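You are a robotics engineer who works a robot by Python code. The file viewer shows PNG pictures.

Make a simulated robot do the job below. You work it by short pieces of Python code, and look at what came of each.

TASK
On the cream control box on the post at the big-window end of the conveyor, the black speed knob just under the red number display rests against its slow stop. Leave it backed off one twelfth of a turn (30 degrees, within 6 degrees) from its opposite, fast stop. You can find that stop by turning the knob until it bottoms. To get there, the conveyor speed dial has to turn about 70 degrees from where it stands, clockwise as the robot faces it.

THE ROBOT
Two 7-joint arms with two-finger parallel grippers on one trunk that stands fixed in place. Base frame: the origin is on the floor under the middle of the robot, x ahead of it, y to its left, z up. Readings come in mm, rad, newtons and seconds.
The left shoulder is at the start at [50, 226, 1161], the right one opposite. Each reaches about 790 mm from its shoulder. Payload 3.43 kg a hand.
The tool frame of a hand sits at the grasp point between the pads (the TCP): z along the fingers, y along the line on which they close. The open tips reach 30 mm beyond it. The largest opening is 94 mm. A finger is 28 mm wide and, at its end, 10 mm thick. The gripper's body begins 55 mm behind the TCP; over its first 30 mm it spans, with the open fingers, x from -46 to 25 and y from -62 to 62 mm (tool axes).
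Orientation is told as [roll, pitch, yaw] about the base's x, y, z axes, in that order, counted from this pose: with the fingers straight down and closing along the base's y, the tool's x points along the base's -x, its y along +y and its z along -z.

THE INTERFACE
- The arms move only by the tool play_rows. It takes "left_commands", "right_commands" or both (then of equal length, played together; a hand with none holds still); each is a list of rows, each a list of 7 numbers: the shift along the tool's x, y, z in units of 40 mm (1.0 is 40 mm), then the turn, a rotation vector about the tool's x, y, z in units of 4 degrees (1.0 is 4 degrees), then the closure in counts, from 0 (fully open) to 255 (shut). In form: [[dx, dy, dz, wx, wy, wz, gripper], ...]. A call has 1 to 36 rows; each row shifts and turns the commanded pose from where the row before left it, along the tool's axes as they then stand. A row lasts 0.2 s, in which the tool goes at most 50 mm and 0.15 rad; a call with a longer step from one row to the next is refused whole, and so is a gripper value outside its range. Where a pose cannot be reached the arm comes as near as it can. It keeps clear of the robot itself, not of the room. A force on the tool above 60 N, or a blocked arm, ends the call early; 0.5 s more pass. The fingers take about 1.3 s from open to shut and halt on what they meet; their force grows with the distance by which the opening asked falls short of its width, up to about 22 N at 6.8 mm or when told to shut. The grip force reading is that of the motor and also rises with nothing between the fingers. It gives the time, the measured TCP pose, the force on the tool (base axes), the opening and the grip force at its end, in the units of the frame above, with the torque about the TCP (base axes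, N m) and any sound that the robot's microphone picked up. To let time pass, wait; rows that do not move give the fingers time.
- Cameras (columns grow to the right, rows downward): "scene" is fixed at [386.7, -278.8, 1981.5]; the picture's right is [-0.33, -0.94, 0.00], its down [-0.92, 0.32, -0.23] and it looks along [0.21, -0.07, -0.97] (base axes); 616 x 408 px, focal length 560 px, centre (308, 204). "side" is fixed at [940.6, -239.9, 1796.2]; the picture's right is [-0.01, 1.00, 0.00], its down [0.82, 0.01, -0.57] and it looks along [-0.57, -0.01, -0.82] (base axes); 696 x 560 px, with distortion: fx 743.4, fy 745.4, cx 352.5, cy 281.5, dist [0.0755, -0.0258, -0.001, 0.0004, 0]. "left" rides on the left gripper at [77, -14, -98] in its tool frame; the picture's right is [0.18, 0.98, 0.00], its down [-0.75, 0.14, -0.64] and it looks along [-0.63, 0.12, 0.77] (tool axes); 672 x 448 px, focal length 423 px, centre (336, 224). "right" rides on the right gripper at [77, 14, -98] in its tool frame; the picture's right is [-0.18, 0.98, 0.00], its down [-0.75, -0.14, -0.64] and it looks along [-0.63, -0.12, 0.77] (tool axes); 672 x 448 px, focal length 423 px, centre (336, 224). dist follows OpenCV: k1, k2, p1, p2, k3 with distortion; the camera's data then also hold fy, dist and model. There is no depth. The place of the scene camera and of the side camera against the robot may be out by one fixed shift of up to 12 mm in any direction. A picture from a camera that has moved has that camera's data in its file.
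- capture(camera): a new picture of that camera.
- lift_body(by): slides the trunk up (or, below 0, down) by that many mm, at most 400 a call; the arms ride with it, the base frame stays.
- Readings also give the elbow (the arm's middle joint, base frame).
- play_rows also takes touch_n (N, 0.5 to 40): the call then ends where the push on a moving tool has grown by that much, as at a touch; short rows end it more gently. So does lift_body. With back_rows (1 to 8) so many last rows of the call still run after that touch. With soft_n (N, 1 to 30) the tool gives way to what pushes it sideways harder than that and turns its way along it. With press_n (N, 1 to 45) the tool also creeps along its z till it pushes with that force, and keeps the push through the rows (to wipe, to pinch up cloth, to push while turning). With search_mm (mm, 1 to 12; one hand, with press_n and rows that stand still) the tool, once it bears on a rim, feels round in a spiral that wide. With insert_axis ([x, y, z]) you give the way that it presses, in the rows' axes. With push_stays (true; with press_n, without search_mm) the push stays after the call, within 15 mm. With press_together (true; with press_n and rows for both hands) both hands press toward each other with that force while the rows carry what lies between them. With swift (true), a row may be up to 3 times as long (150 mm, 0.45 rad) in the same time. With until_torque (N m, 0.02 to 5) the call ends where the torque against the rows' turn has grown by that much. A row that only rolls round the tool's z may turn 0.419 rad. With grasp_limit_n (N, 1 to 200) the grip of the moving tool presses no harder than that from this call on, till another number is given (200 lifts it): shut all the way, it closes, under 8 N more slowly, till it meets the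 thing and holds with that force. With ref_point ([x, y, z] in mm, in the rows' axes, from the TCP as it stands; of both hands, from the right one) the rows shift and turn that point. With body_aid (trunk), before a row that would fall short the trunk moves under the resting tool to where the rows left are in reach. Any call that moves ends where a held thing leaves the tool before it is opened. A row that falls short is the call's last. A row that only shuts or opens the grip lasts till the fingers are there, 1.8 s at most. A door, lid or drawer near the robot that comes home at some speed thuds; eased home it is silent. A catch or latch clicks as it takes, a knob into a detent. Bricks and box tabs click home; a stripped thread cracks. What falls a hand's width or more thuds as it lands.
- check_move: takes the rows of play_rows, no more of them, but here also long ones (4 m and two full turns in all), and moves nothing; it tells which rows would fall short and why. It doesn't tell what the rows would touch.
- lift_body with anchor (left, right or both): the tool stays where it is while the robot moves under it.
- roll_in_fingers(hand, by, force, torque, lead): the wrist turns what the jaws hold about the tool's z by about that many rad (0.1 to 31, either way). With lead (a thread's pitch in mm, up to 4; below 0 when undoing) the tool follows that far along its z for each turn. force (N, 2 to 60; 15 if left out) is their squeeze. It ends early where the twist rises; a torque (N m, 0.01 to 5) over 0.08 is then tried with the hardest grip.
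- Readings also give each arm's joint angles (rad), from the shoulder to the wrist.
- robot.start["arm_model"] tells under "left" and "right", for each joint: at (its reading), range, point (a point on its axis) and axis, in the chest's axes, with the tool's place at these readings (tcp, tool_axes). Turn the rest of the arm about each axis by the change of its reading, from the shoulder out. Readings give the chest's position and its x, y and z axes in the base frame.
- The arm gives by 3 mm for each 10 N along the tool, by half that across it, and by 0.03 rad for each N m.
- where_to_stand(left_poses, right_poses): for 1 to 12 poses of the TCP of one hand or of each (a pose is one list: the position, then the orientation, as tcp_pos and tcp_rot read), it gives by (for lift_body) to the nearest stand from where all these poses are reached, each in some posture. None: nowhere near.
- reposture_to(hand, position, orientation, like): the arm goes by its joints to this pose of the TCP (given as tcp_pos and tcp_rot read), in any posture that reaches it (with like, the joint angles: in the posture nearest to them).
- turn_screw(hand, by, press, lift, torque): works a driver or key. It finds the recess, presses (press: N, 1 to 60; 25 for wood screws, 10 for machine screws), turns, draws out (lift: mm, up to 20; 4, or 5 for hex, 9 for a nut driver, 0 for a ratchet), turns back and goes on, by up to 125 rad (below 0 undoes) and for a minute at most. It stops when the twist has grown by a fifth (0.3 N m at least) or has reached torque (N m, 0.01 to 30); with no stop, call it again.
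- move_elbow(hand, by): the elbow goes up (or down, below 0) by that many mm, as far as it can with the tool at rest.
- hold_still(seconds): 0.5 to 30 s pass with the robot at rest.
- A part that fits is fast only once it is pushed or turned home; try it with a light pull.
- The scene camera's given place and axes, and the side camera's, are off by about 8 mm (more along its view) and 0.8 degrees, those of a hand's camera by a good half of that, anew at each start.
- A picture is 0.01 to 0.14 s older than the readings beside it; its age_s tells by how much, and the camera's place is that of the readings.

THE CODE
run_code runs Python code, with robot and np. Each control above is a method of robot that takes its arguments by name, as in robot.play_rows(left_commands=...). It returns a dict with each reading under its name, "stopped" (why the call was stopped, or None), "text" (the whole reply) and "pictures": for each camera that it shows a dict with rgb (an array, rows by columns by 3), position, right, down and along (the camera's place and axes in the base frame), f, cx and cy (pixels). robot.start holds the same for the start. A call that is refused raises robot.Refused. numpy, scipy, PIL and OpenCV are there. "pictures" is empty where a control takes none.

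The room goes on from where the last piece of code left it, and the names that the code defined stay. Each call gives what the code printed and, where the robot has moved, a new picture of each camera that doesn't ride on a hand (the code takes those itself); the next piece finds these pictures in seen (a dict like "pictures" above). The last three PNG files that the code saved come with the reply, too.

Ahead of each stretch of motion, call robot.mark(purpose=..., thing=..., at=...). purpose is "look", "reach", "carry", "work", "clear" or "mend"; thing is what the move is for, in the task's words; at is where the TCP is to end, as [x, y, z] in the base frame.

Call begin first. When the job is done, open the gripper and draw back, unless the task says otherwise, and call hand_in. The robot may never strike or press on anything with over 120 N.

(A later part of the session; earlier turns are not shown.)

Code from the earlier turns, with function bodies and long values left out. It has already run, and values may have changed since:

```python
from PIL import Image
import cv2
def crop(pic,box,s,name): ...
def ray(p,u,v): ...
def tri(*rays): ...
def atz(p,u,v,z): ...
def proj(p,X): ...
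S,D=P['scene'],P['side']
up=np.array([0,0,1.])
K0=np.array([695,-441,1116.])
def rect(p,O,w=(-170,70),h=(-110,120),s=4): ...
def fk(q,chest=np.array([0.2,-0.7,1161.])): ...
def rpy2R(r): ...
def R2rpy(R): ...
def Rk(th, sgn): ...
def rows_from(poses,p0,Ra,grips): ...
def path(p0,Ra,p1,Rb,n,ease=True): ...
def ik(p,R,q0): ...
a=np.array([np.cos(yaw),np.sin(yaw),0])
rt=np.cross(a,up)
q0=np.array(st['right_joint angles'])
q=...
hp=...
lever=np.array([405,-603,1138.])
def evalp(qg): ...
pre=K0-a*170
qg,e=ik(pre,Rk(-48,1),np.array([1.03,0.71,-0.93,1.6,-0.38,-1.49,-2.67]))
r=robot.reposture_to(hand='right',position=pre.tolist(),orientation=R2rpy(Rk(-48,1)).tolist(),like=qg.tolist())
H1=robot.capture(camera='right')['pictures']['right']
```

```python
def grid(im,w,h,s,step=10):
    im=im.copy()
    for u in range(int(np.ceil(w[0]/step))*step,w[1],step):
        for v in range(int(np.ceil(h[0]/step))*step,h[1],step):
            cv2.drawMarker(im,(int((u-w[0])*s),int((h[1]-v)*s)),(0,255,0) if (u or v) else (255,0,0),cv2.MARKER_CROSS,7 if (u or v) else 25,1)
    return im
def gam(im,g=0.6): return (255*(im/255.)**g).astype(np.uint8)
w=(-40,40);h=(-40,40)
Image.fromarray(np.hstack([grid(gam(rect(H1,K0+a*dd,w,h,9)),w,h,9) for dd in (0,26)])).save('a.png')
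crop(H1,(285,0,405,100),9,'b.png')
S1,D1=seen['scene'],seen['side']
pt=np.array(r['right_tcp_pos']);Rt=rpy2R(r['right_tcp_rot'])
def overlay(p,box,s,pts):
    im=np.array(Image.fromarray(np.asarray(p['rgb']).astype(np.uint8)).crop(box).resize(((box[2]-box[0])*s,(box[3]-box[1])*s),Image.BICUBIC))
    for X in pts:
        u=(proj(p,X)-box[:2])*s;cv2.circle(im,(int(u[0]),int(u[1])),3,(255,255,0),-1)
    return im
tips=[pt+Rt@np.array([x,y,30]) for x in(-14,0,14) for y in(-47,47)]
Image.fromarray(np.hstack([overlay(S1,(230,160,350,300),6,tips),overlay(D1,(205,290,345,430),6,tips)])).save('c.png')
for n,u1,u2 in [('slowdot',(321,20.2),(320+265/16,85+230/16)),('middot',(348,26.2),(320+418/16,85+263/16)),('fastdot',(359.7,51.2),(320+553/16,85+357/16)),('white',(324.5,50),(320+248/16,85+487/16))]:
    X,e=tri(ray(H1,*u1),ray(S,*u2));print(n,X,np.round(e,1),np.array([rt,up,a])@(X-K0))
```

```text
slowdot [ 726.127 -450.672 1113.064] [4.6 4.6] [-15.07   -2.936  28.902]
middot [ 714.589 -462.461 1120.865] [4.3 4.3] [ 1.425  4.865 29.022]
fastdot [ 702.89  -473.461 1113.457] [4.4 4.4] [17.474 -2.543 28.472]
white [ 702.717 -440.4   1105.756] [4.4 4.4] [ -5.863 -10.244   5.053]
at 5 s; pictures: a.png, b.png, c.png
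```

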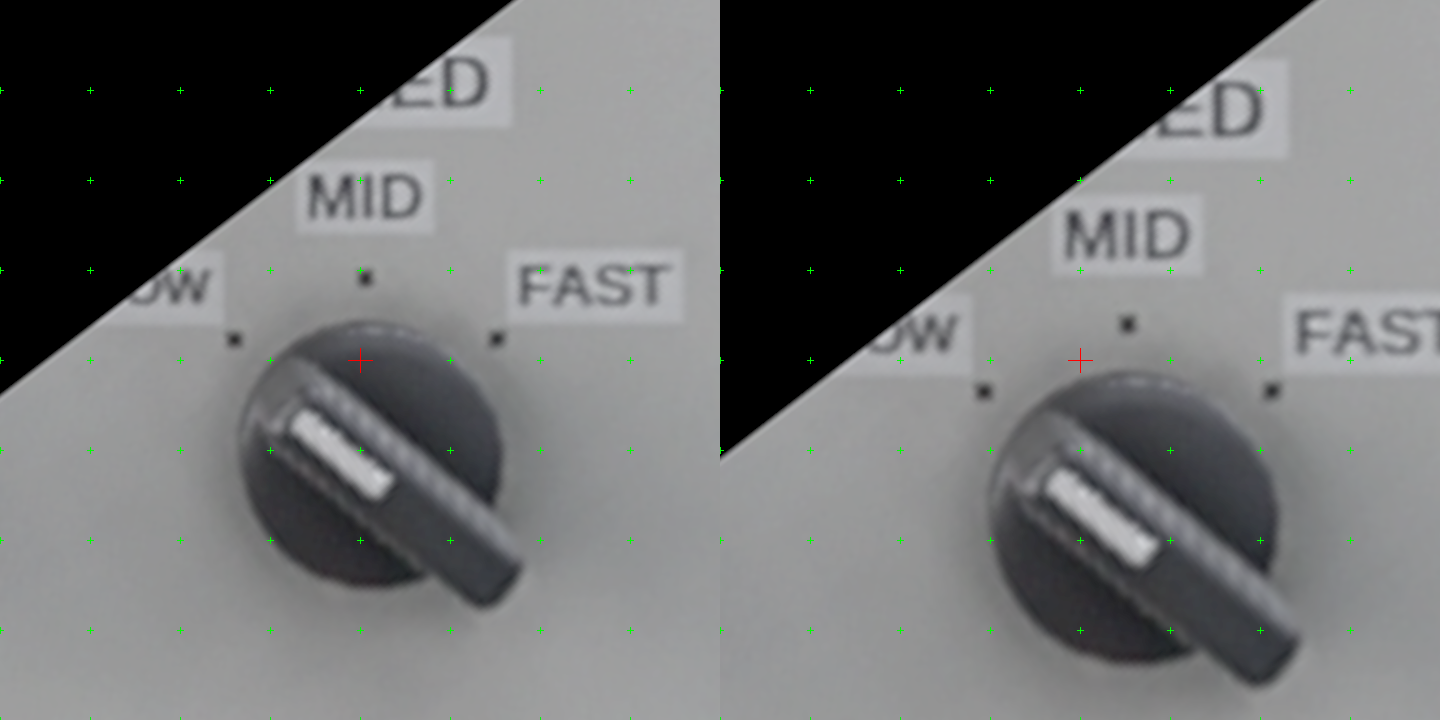

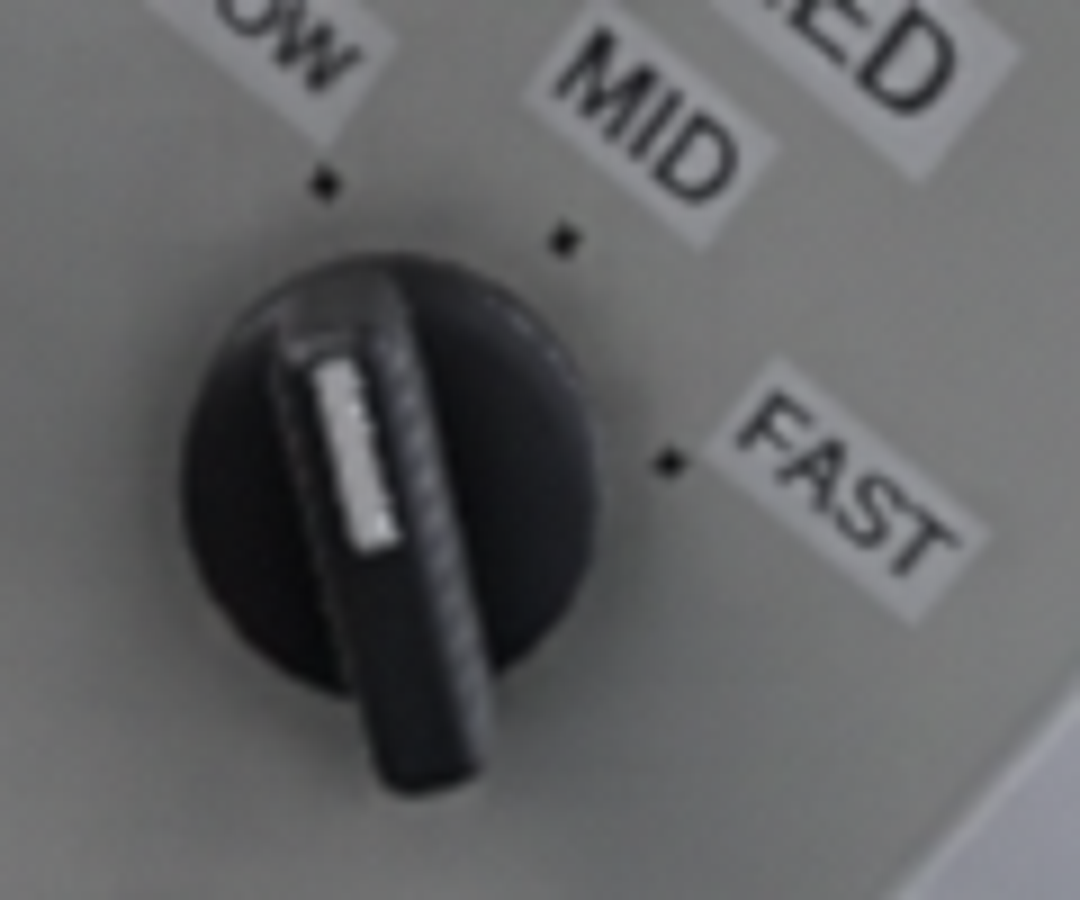

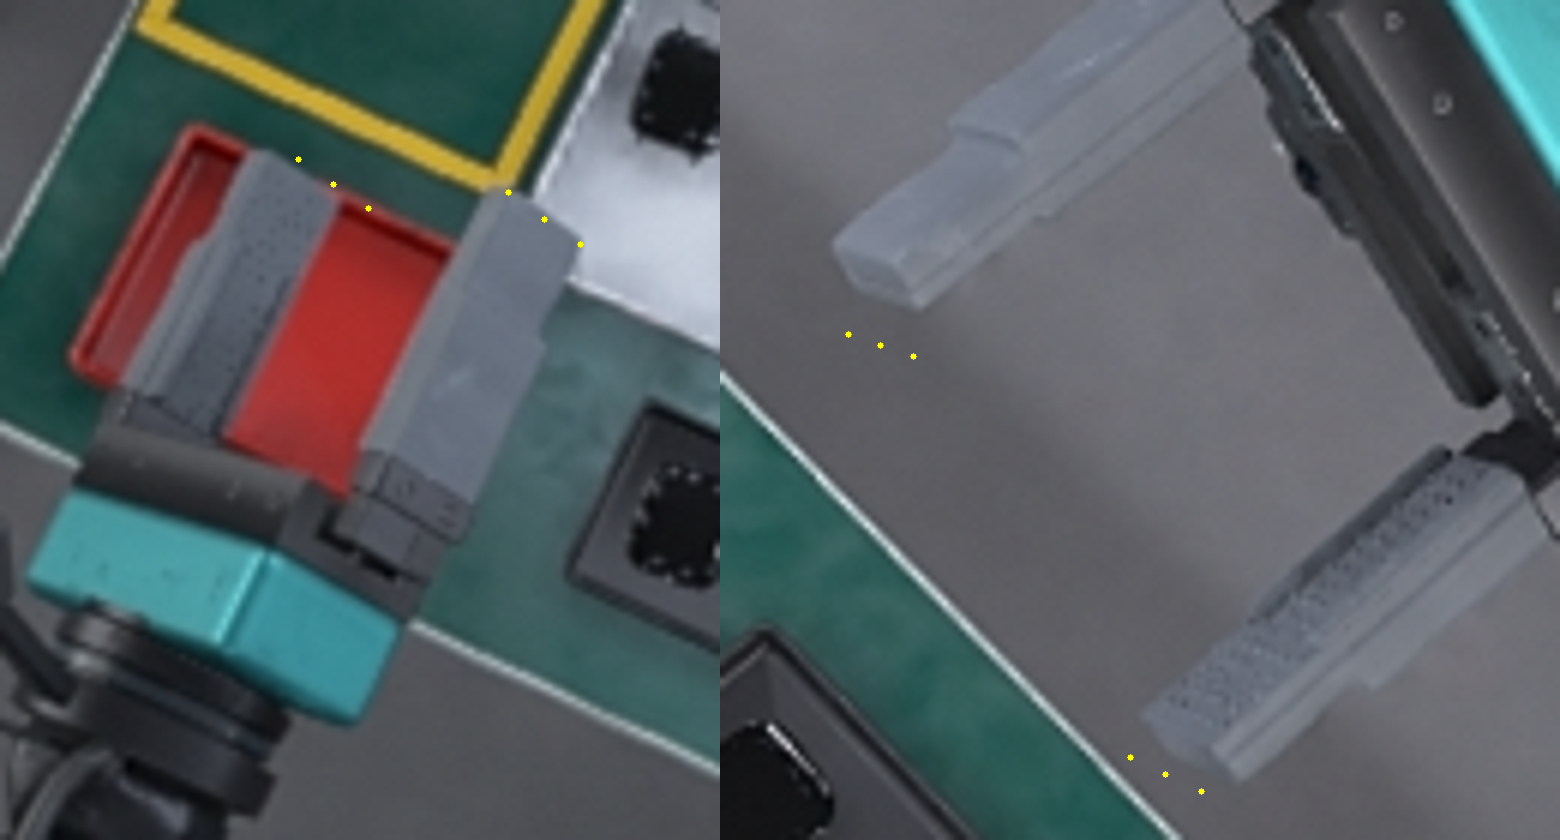

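```python
Image.fromarray(overlay(H1,(130,60,540,260),3,tips)).save('a.png')
for (x,y),u in {(14,-47):(192.5,150.5),(-14,-47):(221.5,212.5),(14,47):(479,101.5),(-14,47):(478,175)}.items():
    o,d=ray(H1,*u);o=Rt.T@(o-pt);d=Rt.T@d;print((x,y),o+d*(30-o[2])/d[2],proj(H1,pt+Rt@[x,y,30]))
print(Rt.T@(H1['position']-pt))
w=(-160,70);h=(-120,30)
Image.fromarray(grid(gam(rect(H1,K0+a*28,w,h,6)),w,h,6)).save('b.png')
def shifted(p,du,dv):
    p=dict(p);p['cx']=p['cx']+du;p['cy']=p['cy']+dv;return p
Sc=shifted(S,-5.2,-1);Dc=shifted(D,2,-7)
B=np.array([rt,up,a])
for n,u1,u2 in [('slowdot',(321,20.4),(320+265/16,85+230/16)),('middot',(347.7,26.8),(320+418/16,85+263/16)),('fastdot',(359.4,51.4),(320+553/16,85+357/16)),('white',(324.5,50.5),(320+248/16,85+487/16))]:
    X,e=tri(ray(H1,*u1),ray(Sc,*u2));print(n,X,np.round(e,1),B@(X-K0))
X,e=tri(ray(H1,285+385/9,570/9),ray(Dc,95+628/14,455+335/14));print('front',e,B@(X-K0))
```

```text
(14, -47) [ 13.431 -47.889  30.   ] [194.29  148.661]
(-14, -47) [-14.2   -47.673  30.   ] [222.985 211.861]
(14, 47) [13.591 48.31  30.   ] [474.795 101.037]
(-14, 47) [-14.584  48.786  30.   ] [472.941 174.438]
[ 76.919  14.331 -97.715]
slowdot [ 725.805 -456.571 1111.138] [0.7 0.7] [-10.657  -4.862  32.83 ]
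middot [ 714.333 -468.606 1118.702] [0.6 0.6] [ 5.966  2.702 33.171]
fastdot [ 702.684 -479.878 1111.252] [0.7 0.7] [22.172 -4.748 32.847]
white [ 702.443 -446.612 1103.386] [0.6 0.6] [ -1.263 -12.614   9.235]
front [np.float64(0.38749048721197193), np.float64(0.3874904872121438)] [  4.495 -16.648   4.124]
at 5 s; pictures: a.png, b.png
```

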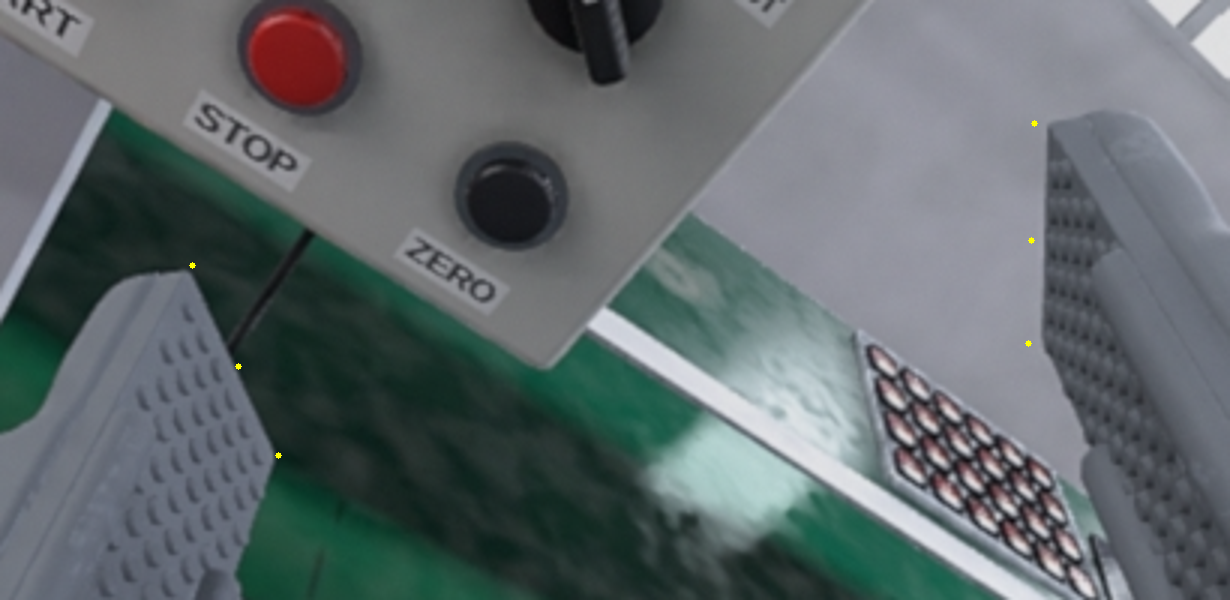

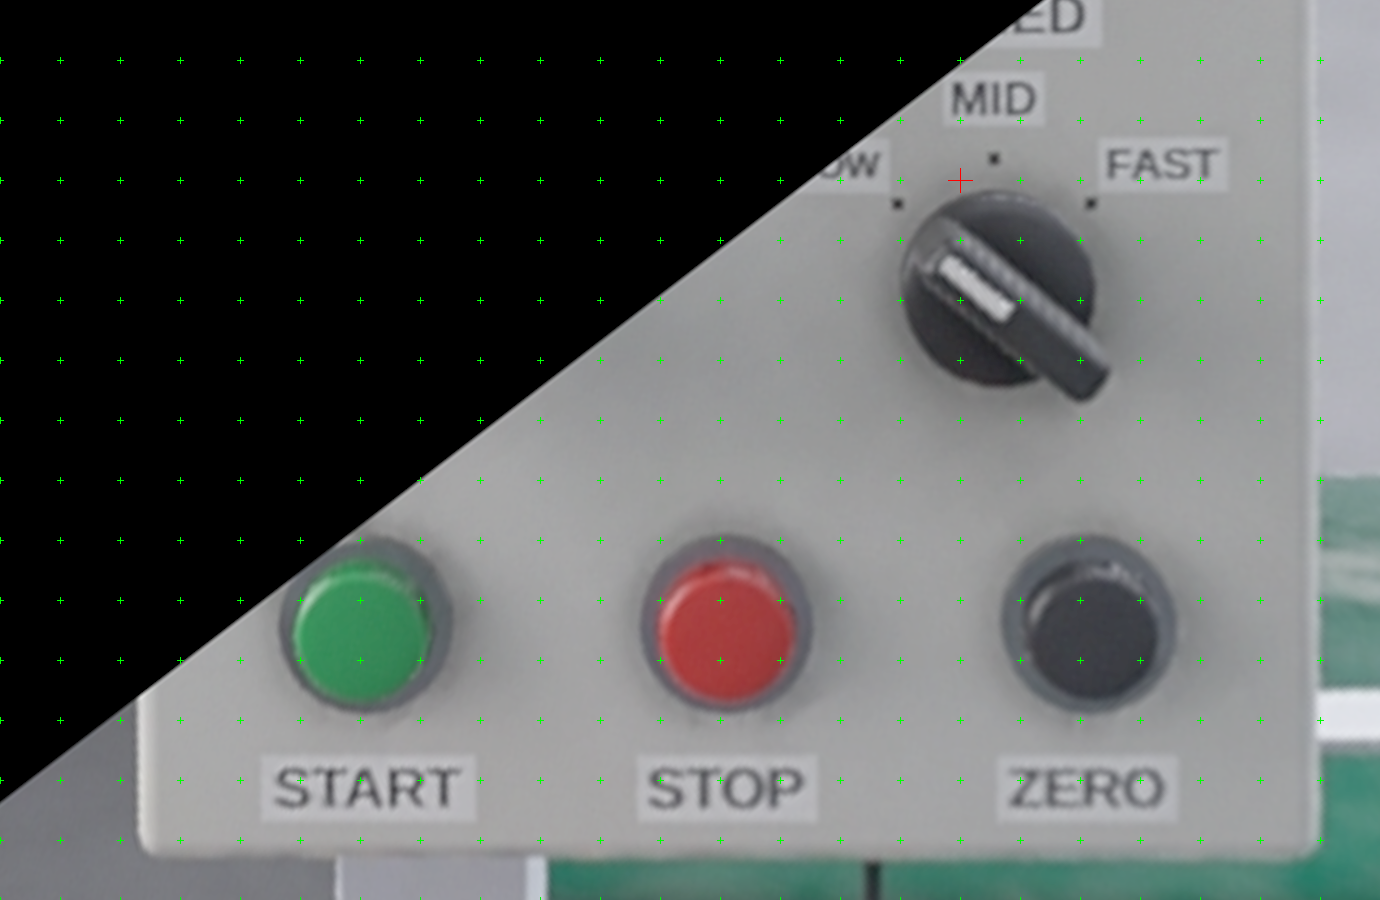

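```python
K1=K0+5.3*rt-17.3*up+6*a
pc,Rc=pre.copy(),Rk(-48,1)
tgt=K1-a*45
ps=path(pc,Rc,tgt,Rk(-50,1),10)
rows=rows_from(ps,pc,Rc,np.minimum(170,np.arange(1,11)*25))
print(robot.check_move(right_commands=rows)['text'])
robot.mark(purpose='reach',thing='black speed knob',at=tgt.tolist())
r=robot.play_rows(right_commands=rows);pc,Rc=ps[-1]
def show(r):
    p=np.array(r['right_tcp_pos']);R_=rpy2R(r['right_tcp_rot'])
    print('t',r['time'],'stopped',r['stopped'],'pos(r,u,a)',B@(p-K1),'roll',round(np.degrees(np.arctan2(R_[:,0]@rt,R_[:,0]@up)),2),'z',B@R_[:,2])
    print(' F',B@r['right_ft_force'],'T',B@r['right_wrist_torque'],'w',r['right_gripper_width'],'gf',r['right_grasp_force'],'q',r['right_joint angles'])
    print([l for l in r['text'].split('\n') if not l.startswith(('left_','right_','chest','trunk','time'))])
    return p,R_
pt,Rt=show(r);r2=r
H2=robot.capture(camera='right')['pictures']['right']
S2=robot.capture(camera='scene')['pictures']['scene'];D2=robot.capture(camera='side')['pictures']['side']
crop(H2,(220,30,460,230),6,'a.png')
hw=r['right_gripper_width']/2
tips=[pt+Rt@np.array([x,y,30]) for x in(-14,0,14) for y in(-hw,hw)]
Image.fromarray(np.hstack([overlay(shifted(S2,-5.2,-1),(295,85,375,165),9,tips),overlay(shifted(D2,2,-7),(105,430,185,510),9,tips)])).save('c.png')
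```

```text
every row is in reach
t 7.6 stopped None pos(r,u,a) [ -0.695  -0.3   -44.129] roll -49.95 z [-0.001  0.002  1.   ]
 F [-0.424  0.1    0.001] T [-0.021  0.05  -0.007] w 30.9 gf 0.1 q [1.496, 0.794, -1.658, 1.381, -0.058, -1.375, -2.293]
["right joints allow a turn about the tool's z of: [6.283, -1.047]"]
at 8 s; pictures: scene, side, a.png, c.png
```

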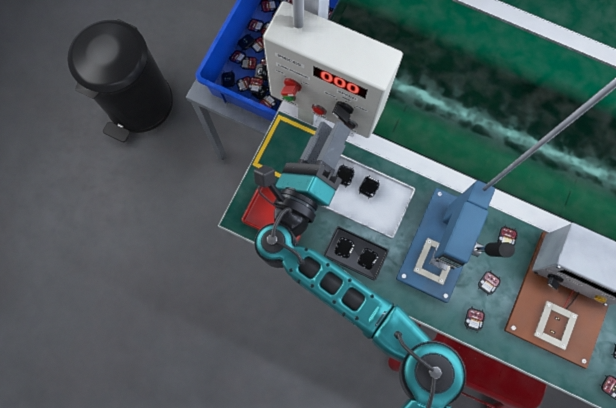

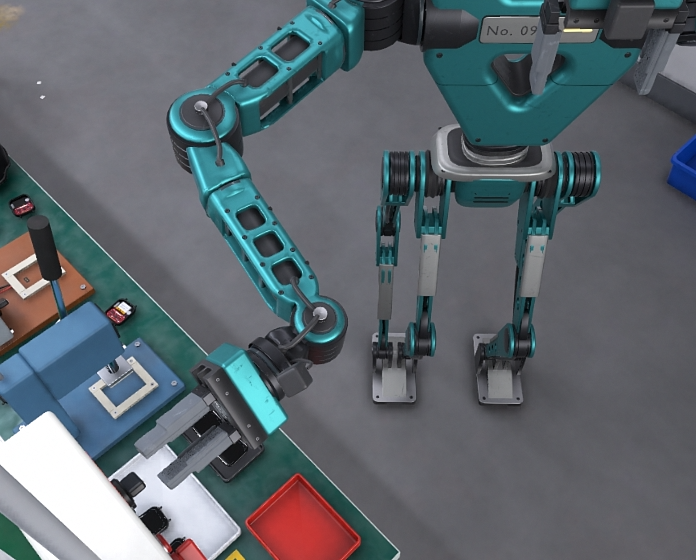

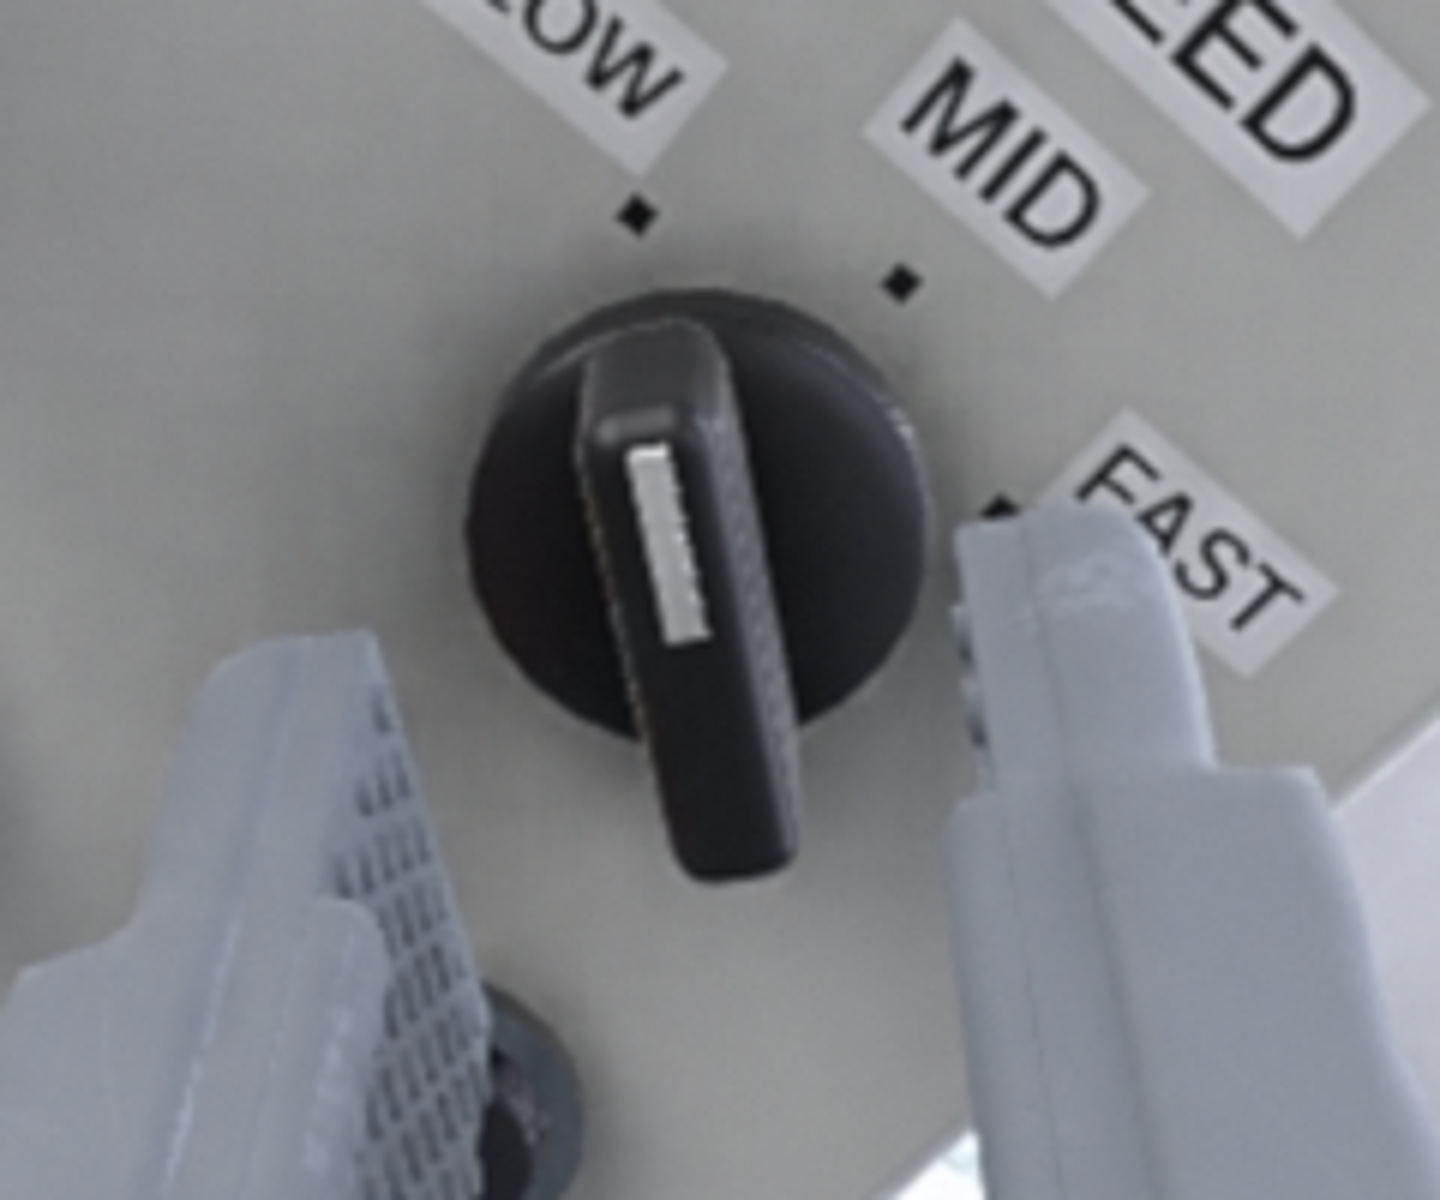

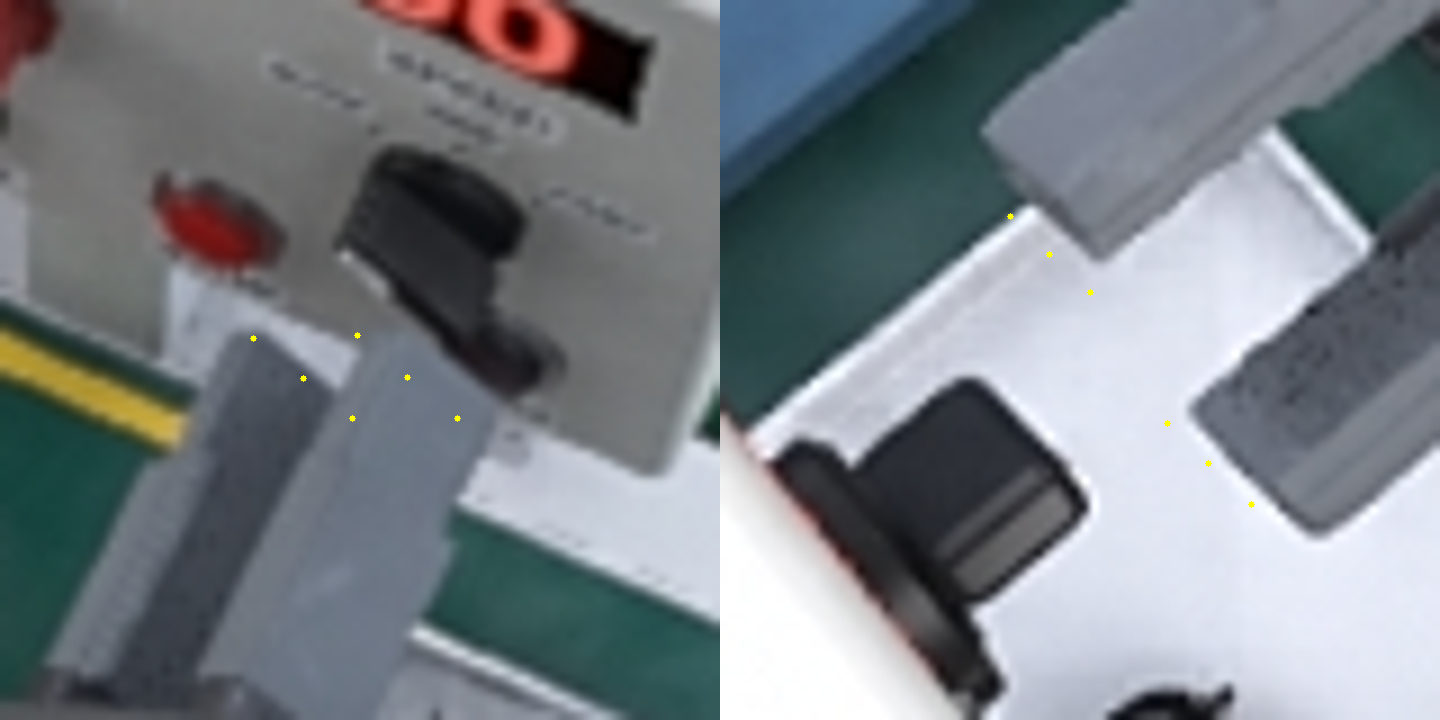

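```python
c1=lambda x,y:(285+x/9,y/9)
c2=lambda x,y:(220+x/6,30+y/6)
for n,u1,u2 in [('slowdot',(325,184),(637,215)),('middot',(564,241),(901,284)),('midlabel',(703,250),(1053,298)),('fastlabel',(778,357),(1127,407)),('fastlabel2',(993,528),(1338,591)),('white top',(335,362),(647,448)),('white bot',(379,548),(689,642)),('blade end',(432,795),(742,880))]:
    X,e=tri(ray(H1,*c1(*u1)),ray(H2,*c2(*u2)));print(n,np.round(e,1),B@(X-K1),'tool',Rt.T@(X-pt))
for u in [(372,632),(955,527),(492,1030)]:
    o,d=ray(H2,*c2(*u));o=Rt.T@(o-pt);d=Rt.T@d;print(o+d*(30-o[2])/d[2])
w=(-30,30);h=(-30,30)
Image.fromarray(np.hstack([grid(gam(rect(H2,K1+a*dd,w,h,12)),w,h,12) for dd in (3,28)])).save('a.png')
# side camera relative to fingertips
u=np.array([105+(1191-720)/9,430+408/9]);du=u-proj(D2,pt+Rt@[-14,-hw-.7,30]);print(du)
Dc=shifted(D2,*du)
def onplane(p,u,v,O,n):
    o,d=ray(p,u,v);return o+d*((O-o)@n)/(d@n)
for n,(x,y),yy in [('front',(1020,425),4),('root',(880,500),4.5)]:
    X=onplane(Dc,105+(x-720)/9,430+y/9,pt+Rt[:,1]*yy,Rt[:,1]);print(n,Rt.T@(X-pt),B@(X-K1))
```

```text
slowdot [0.1 0.1] [-16.07   13.636  20.382] tool [20.603  0.681 64.556]
middot [0.1 0.1] [-0.035 21.077 20.358] tool [13.116 16.694 64.54 ]
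midlabel [0.2 0.2] [ 8.497 26.591 21.028] tool [10.131 26.404 65.217]
fastlabel [0.1 0.1] [17.786 24.25  21.475] tool [ 1.514 30.588 65.653]
fastlabel2 [0.4 0.4] [38.364 24.783 19.888] tool [-13.892  44.24   64.054]
white top [0.2 0.2] [-11.798   9.933  -2.343] tool [14.996  0.628 41.819]
white bot [0.2 0.2] [-1.946  1.763 -2.424] tool [ 2.199  0.714 41.711]
blade end [0. 0.] [ 12.335 -10.484  -0.895] tool [-16.617   0.525  43.201]
[ 12.285 -15.775  30.   ]
[12.574 17.283 30.   ]
[-16.214 -15.684  30.   ]
[ 4.174 -9.235]
front [ 4.409  4.    45.235] [-1.526  5.71   1.091]
root [-2.283  4.5   59.892] [ 3.909  1.823 15.761]
at 8 s; pictures: a.png
```

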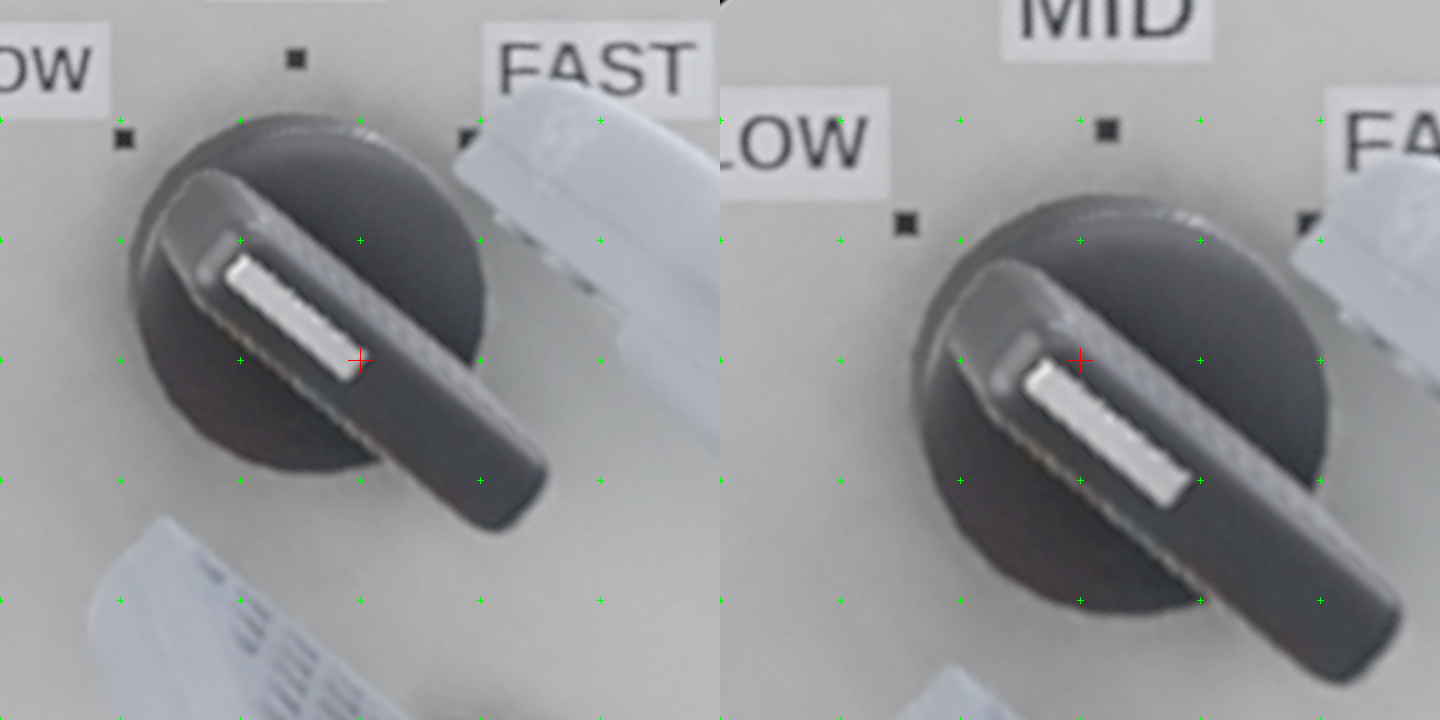

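```python
tgt=pc+a*27.5
robot.mark(purpose='reach',thing='black speed knob',at=tgt.tolist())
ps=path(pc,Rc,tgt,Rc,6,ease=False)
r=robot.play_rows(right_commands=rows_from(ps,pc,Rc,[175,180,185,190,195,200]),touch_n=4);pc=tgt
pt,Rt=show(r)
if r['stopped'] is None:
    r=robot.play_rows(right_commands=[[0,0,0,0,0,0,255]])
    pt,Rt=show(r)
r3=r
H3=robot.capture(camera='right')['pictures']['right'];D3=robot.capture(camera='side')['pictures']['side']
crop(H3,(220,50,460,250),5,'a.png');crop(D3,(105,440,185,520),10,'b.png')
```

```text
t 9.3 stopped None pos(r,u,a) [  0.177  -0.9   -16.909] roll -49.95 z [-0.     0.002  1.   ]
 F [ 0.35  0.8  -0.92] T [ 0.    -0.01   0.028] w 19.8 gf 0.1 q [1.494, 0.764, -1.653, 1.248, -0.058, -1.272, -2.29]
["right joints allow a turn about the tool's z of: [6.283, -1.047]"]
t 10.6 stopped None pos(r,u,a) [ -0.319  -0.4   -17.402] roll -49.95 z [-0.     0.002  1.   ]
 F [-3.319 -0.3    1.214] T [ 0.014 -0.03   0.014] w 9.1 gf 22.0 q [1.494, 0.764, -1.653, 1.25, -0.058, -1.272, -2.29]
["right joints allow a turn about the tool's z of: [6.283, -1.047]"]
at 11 s; pictures: scene, side, a.png, b.png
```

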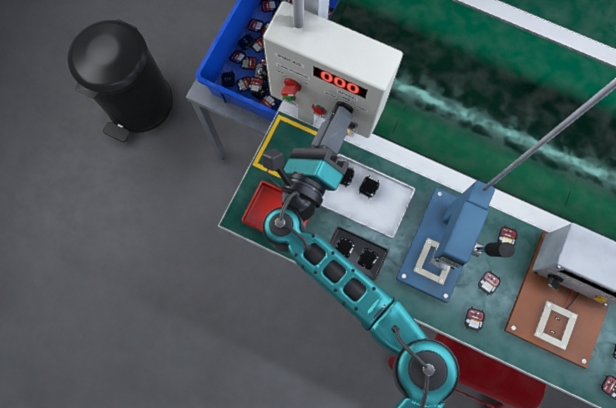

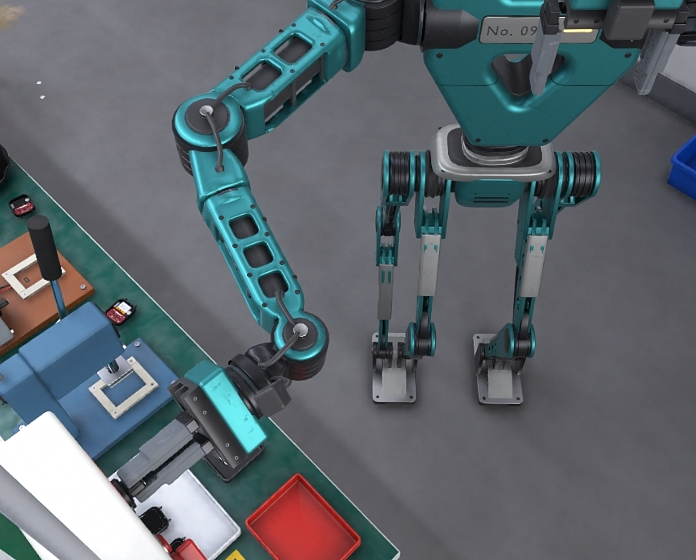

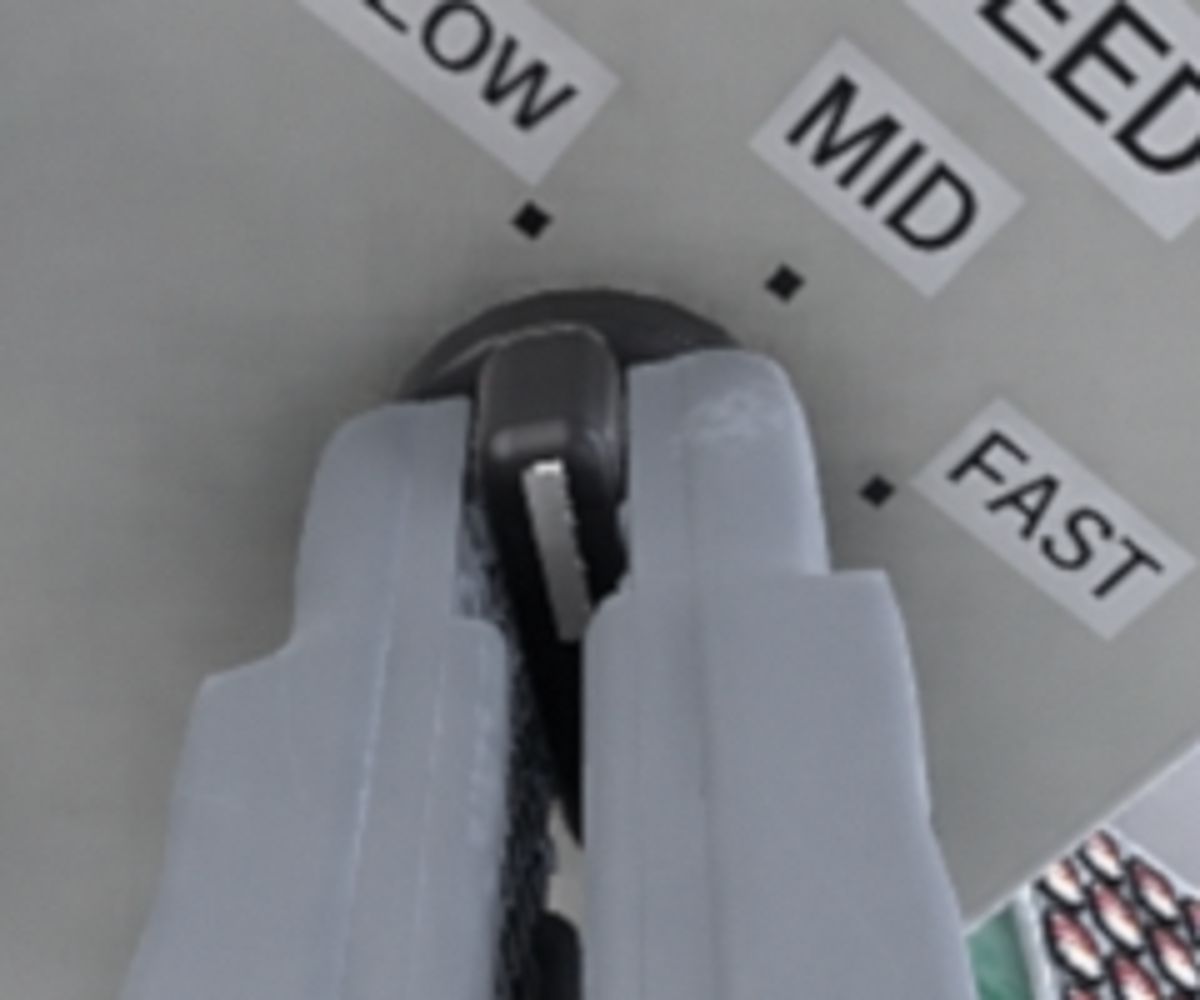

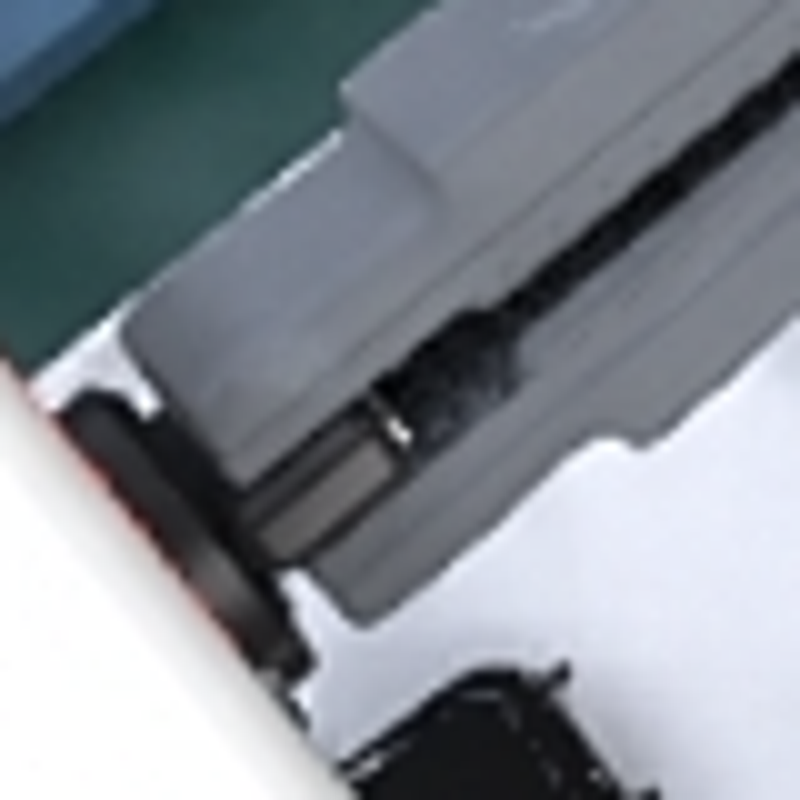

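```python
steps=[2,4]+[5]*16+[4,3]+[1]*16
print(sum(steps),len(steps))
rows=[[0,0,0,0,0,s/4,255] for s in steps]
print(robot.check_move(right_commands=rows)['text'])
robot.mark(purpose='work',thing='black speed knob',at=pc.tolist())
r=robot.play_rows(right_commands=rows,until_torque=0.25)
pt,Rt=show(r);r4=r
H4=robot.capture(camera='right')['pictures']['right']
crop(H4,(220,50,460,250),5,'a.png')
w=(-35,35);h=(-30,40)
Image.fromarray(np.hstack([grid(gam(rect(H4,K1+a*dd,w,h,10)),w,h,10) for dd in (-2.3,20.4)])).save('b.png')
```

```text
109 36
every row is in reach
t 16.8 stopped stopped in row 30 (right hand): the torque grew by the amount asked; the commanded pose is now the measured one pos(r,u,a) [ -0.178  -0.3   -17.402] roll 49.95 z [ 0.001 -0.001  1.   ]
 F [-0.638 -0.8   -0.351] T [-0.007  0.01  -0.049] w 9.1 gf 22.1 q [1.243, 0.737, -1.208, 1.246, -0.255, -1.244, -0.75]
["right joints allow a turn about the tool's z of: [4.712, -2.793]", 'heard: click, click', 'stopped in row 30 (right hand): the torque grew by the amount asked; the commanded pose is now the measured one']
at 17 s; pictures: scene, side, a.png, b.png
```

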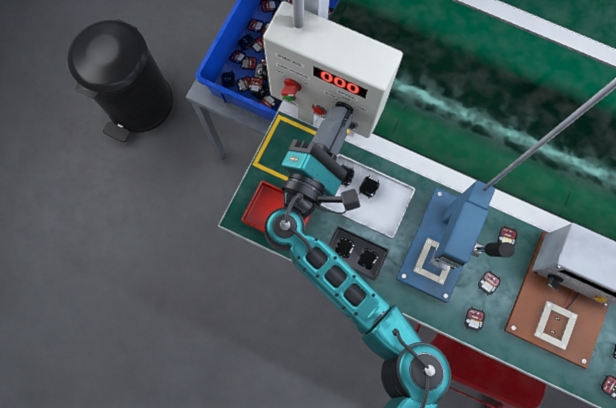

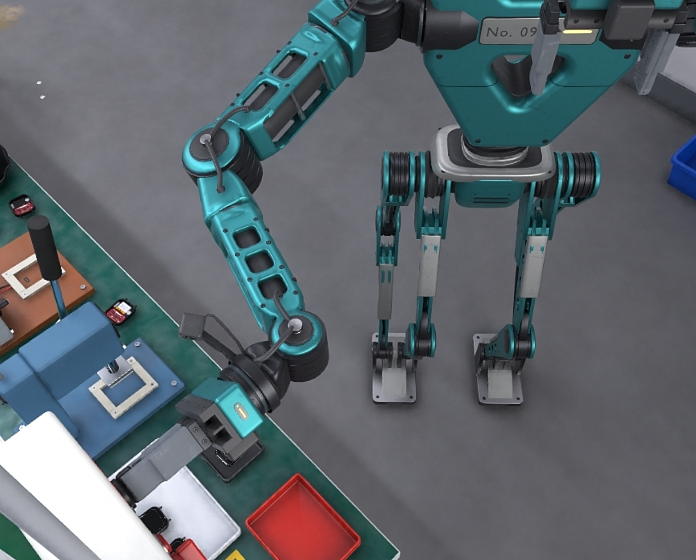

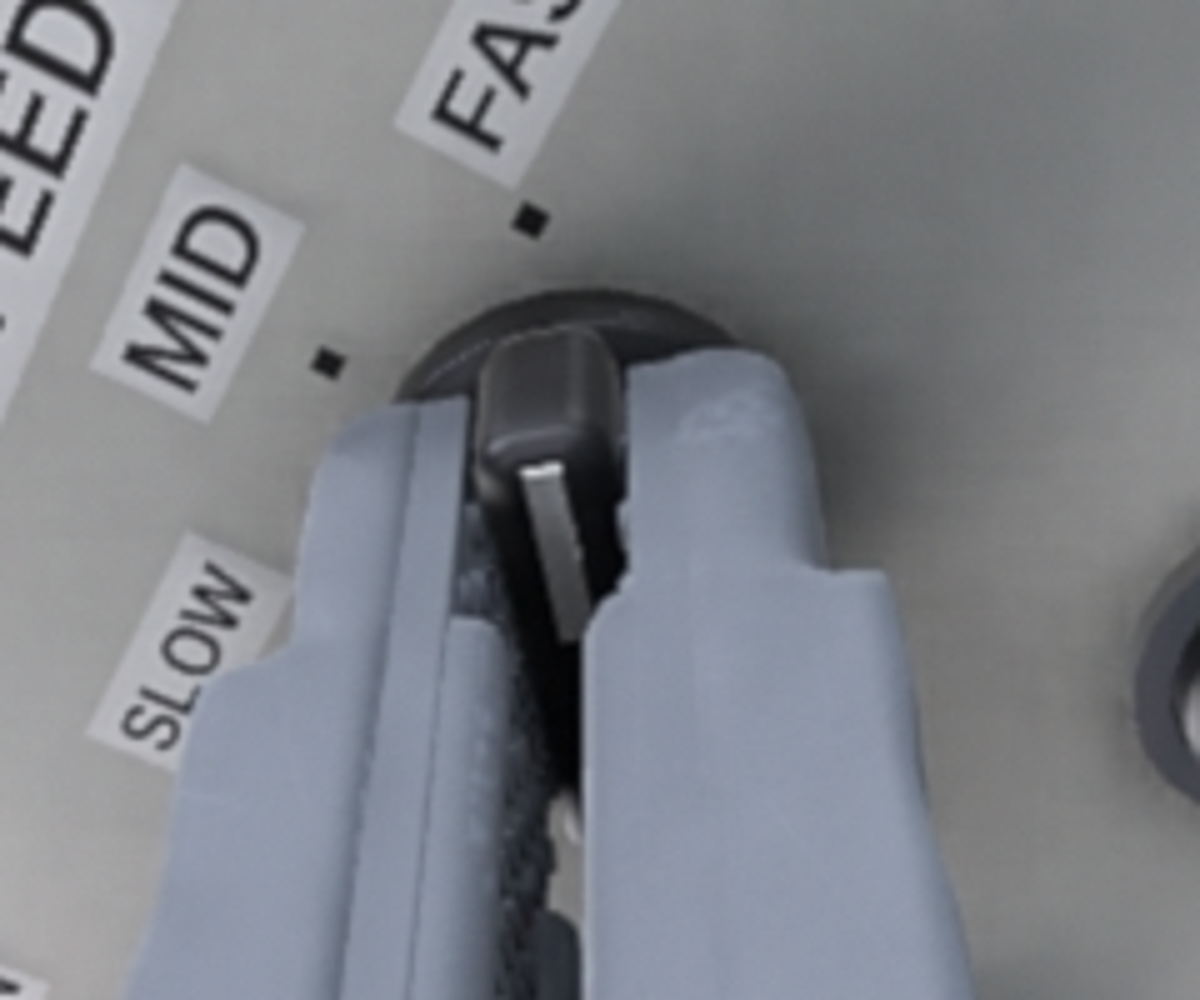

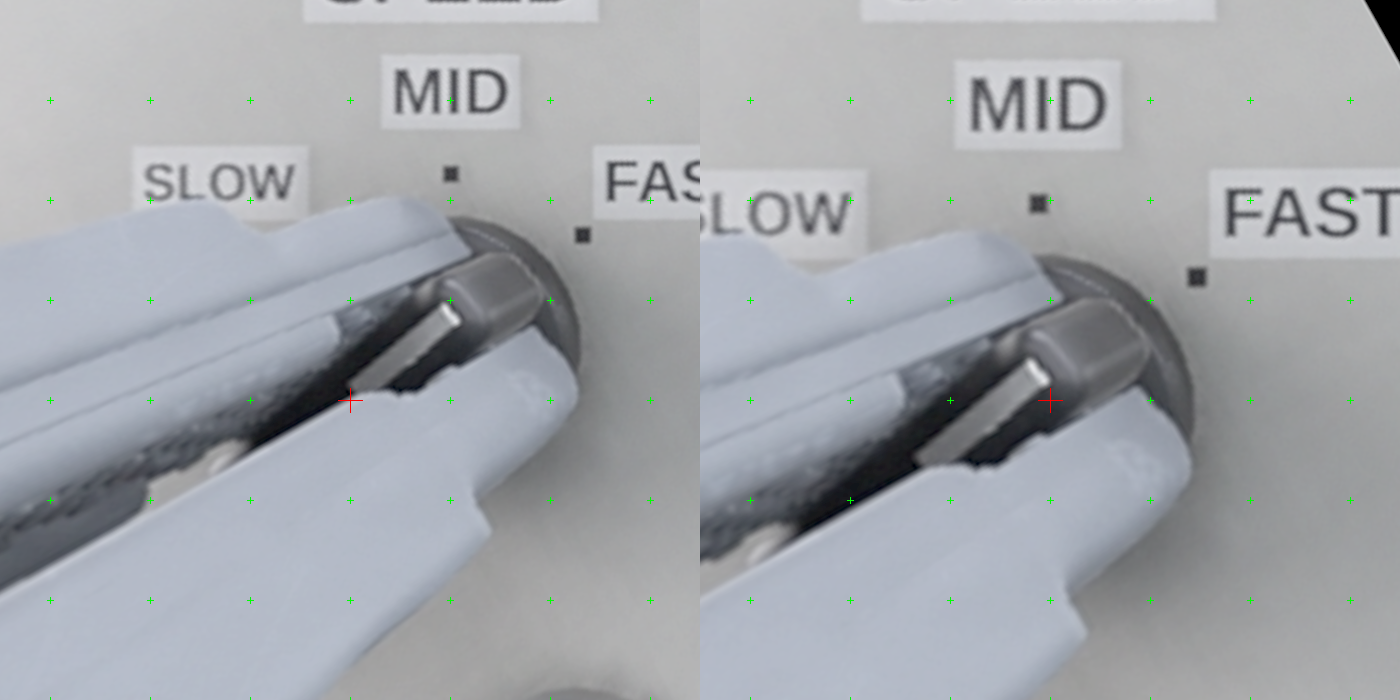

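```python
steps=[2,4,5,5,5,4,3,2];assert sum(steps)==30
robot.mark(purpose='work',thing='black speed knob',at=pt.tolist())
r=robot.play_rows(right_commands=[[0,0,0,0,0,-s/4,255] for s in steps])
pt,Rt=show(r);r5=r
H5=robot.capture(camera='right')['pictures']['right']
crop(H5,(220,50,460,250),5,'a.png')
```

```text
t 19.1 stopped None pos(r,u,a) [ -0.178  -0.3   -17.402] roll 20.04 z [ 0.003 -0.001  1.   ]
 F [0.283 0.9   0.14 ] T [-0.198  0.02   0.001] w 9.1 gf 22.1 q [1.312, 0.75, -1.332, 1.244, -0.197, -1.257, -1.218]
["right joints allow a turn about the tool's z of: [5.236, -2.269]"]
at 19 s; pictures: scene, side, a.png
```

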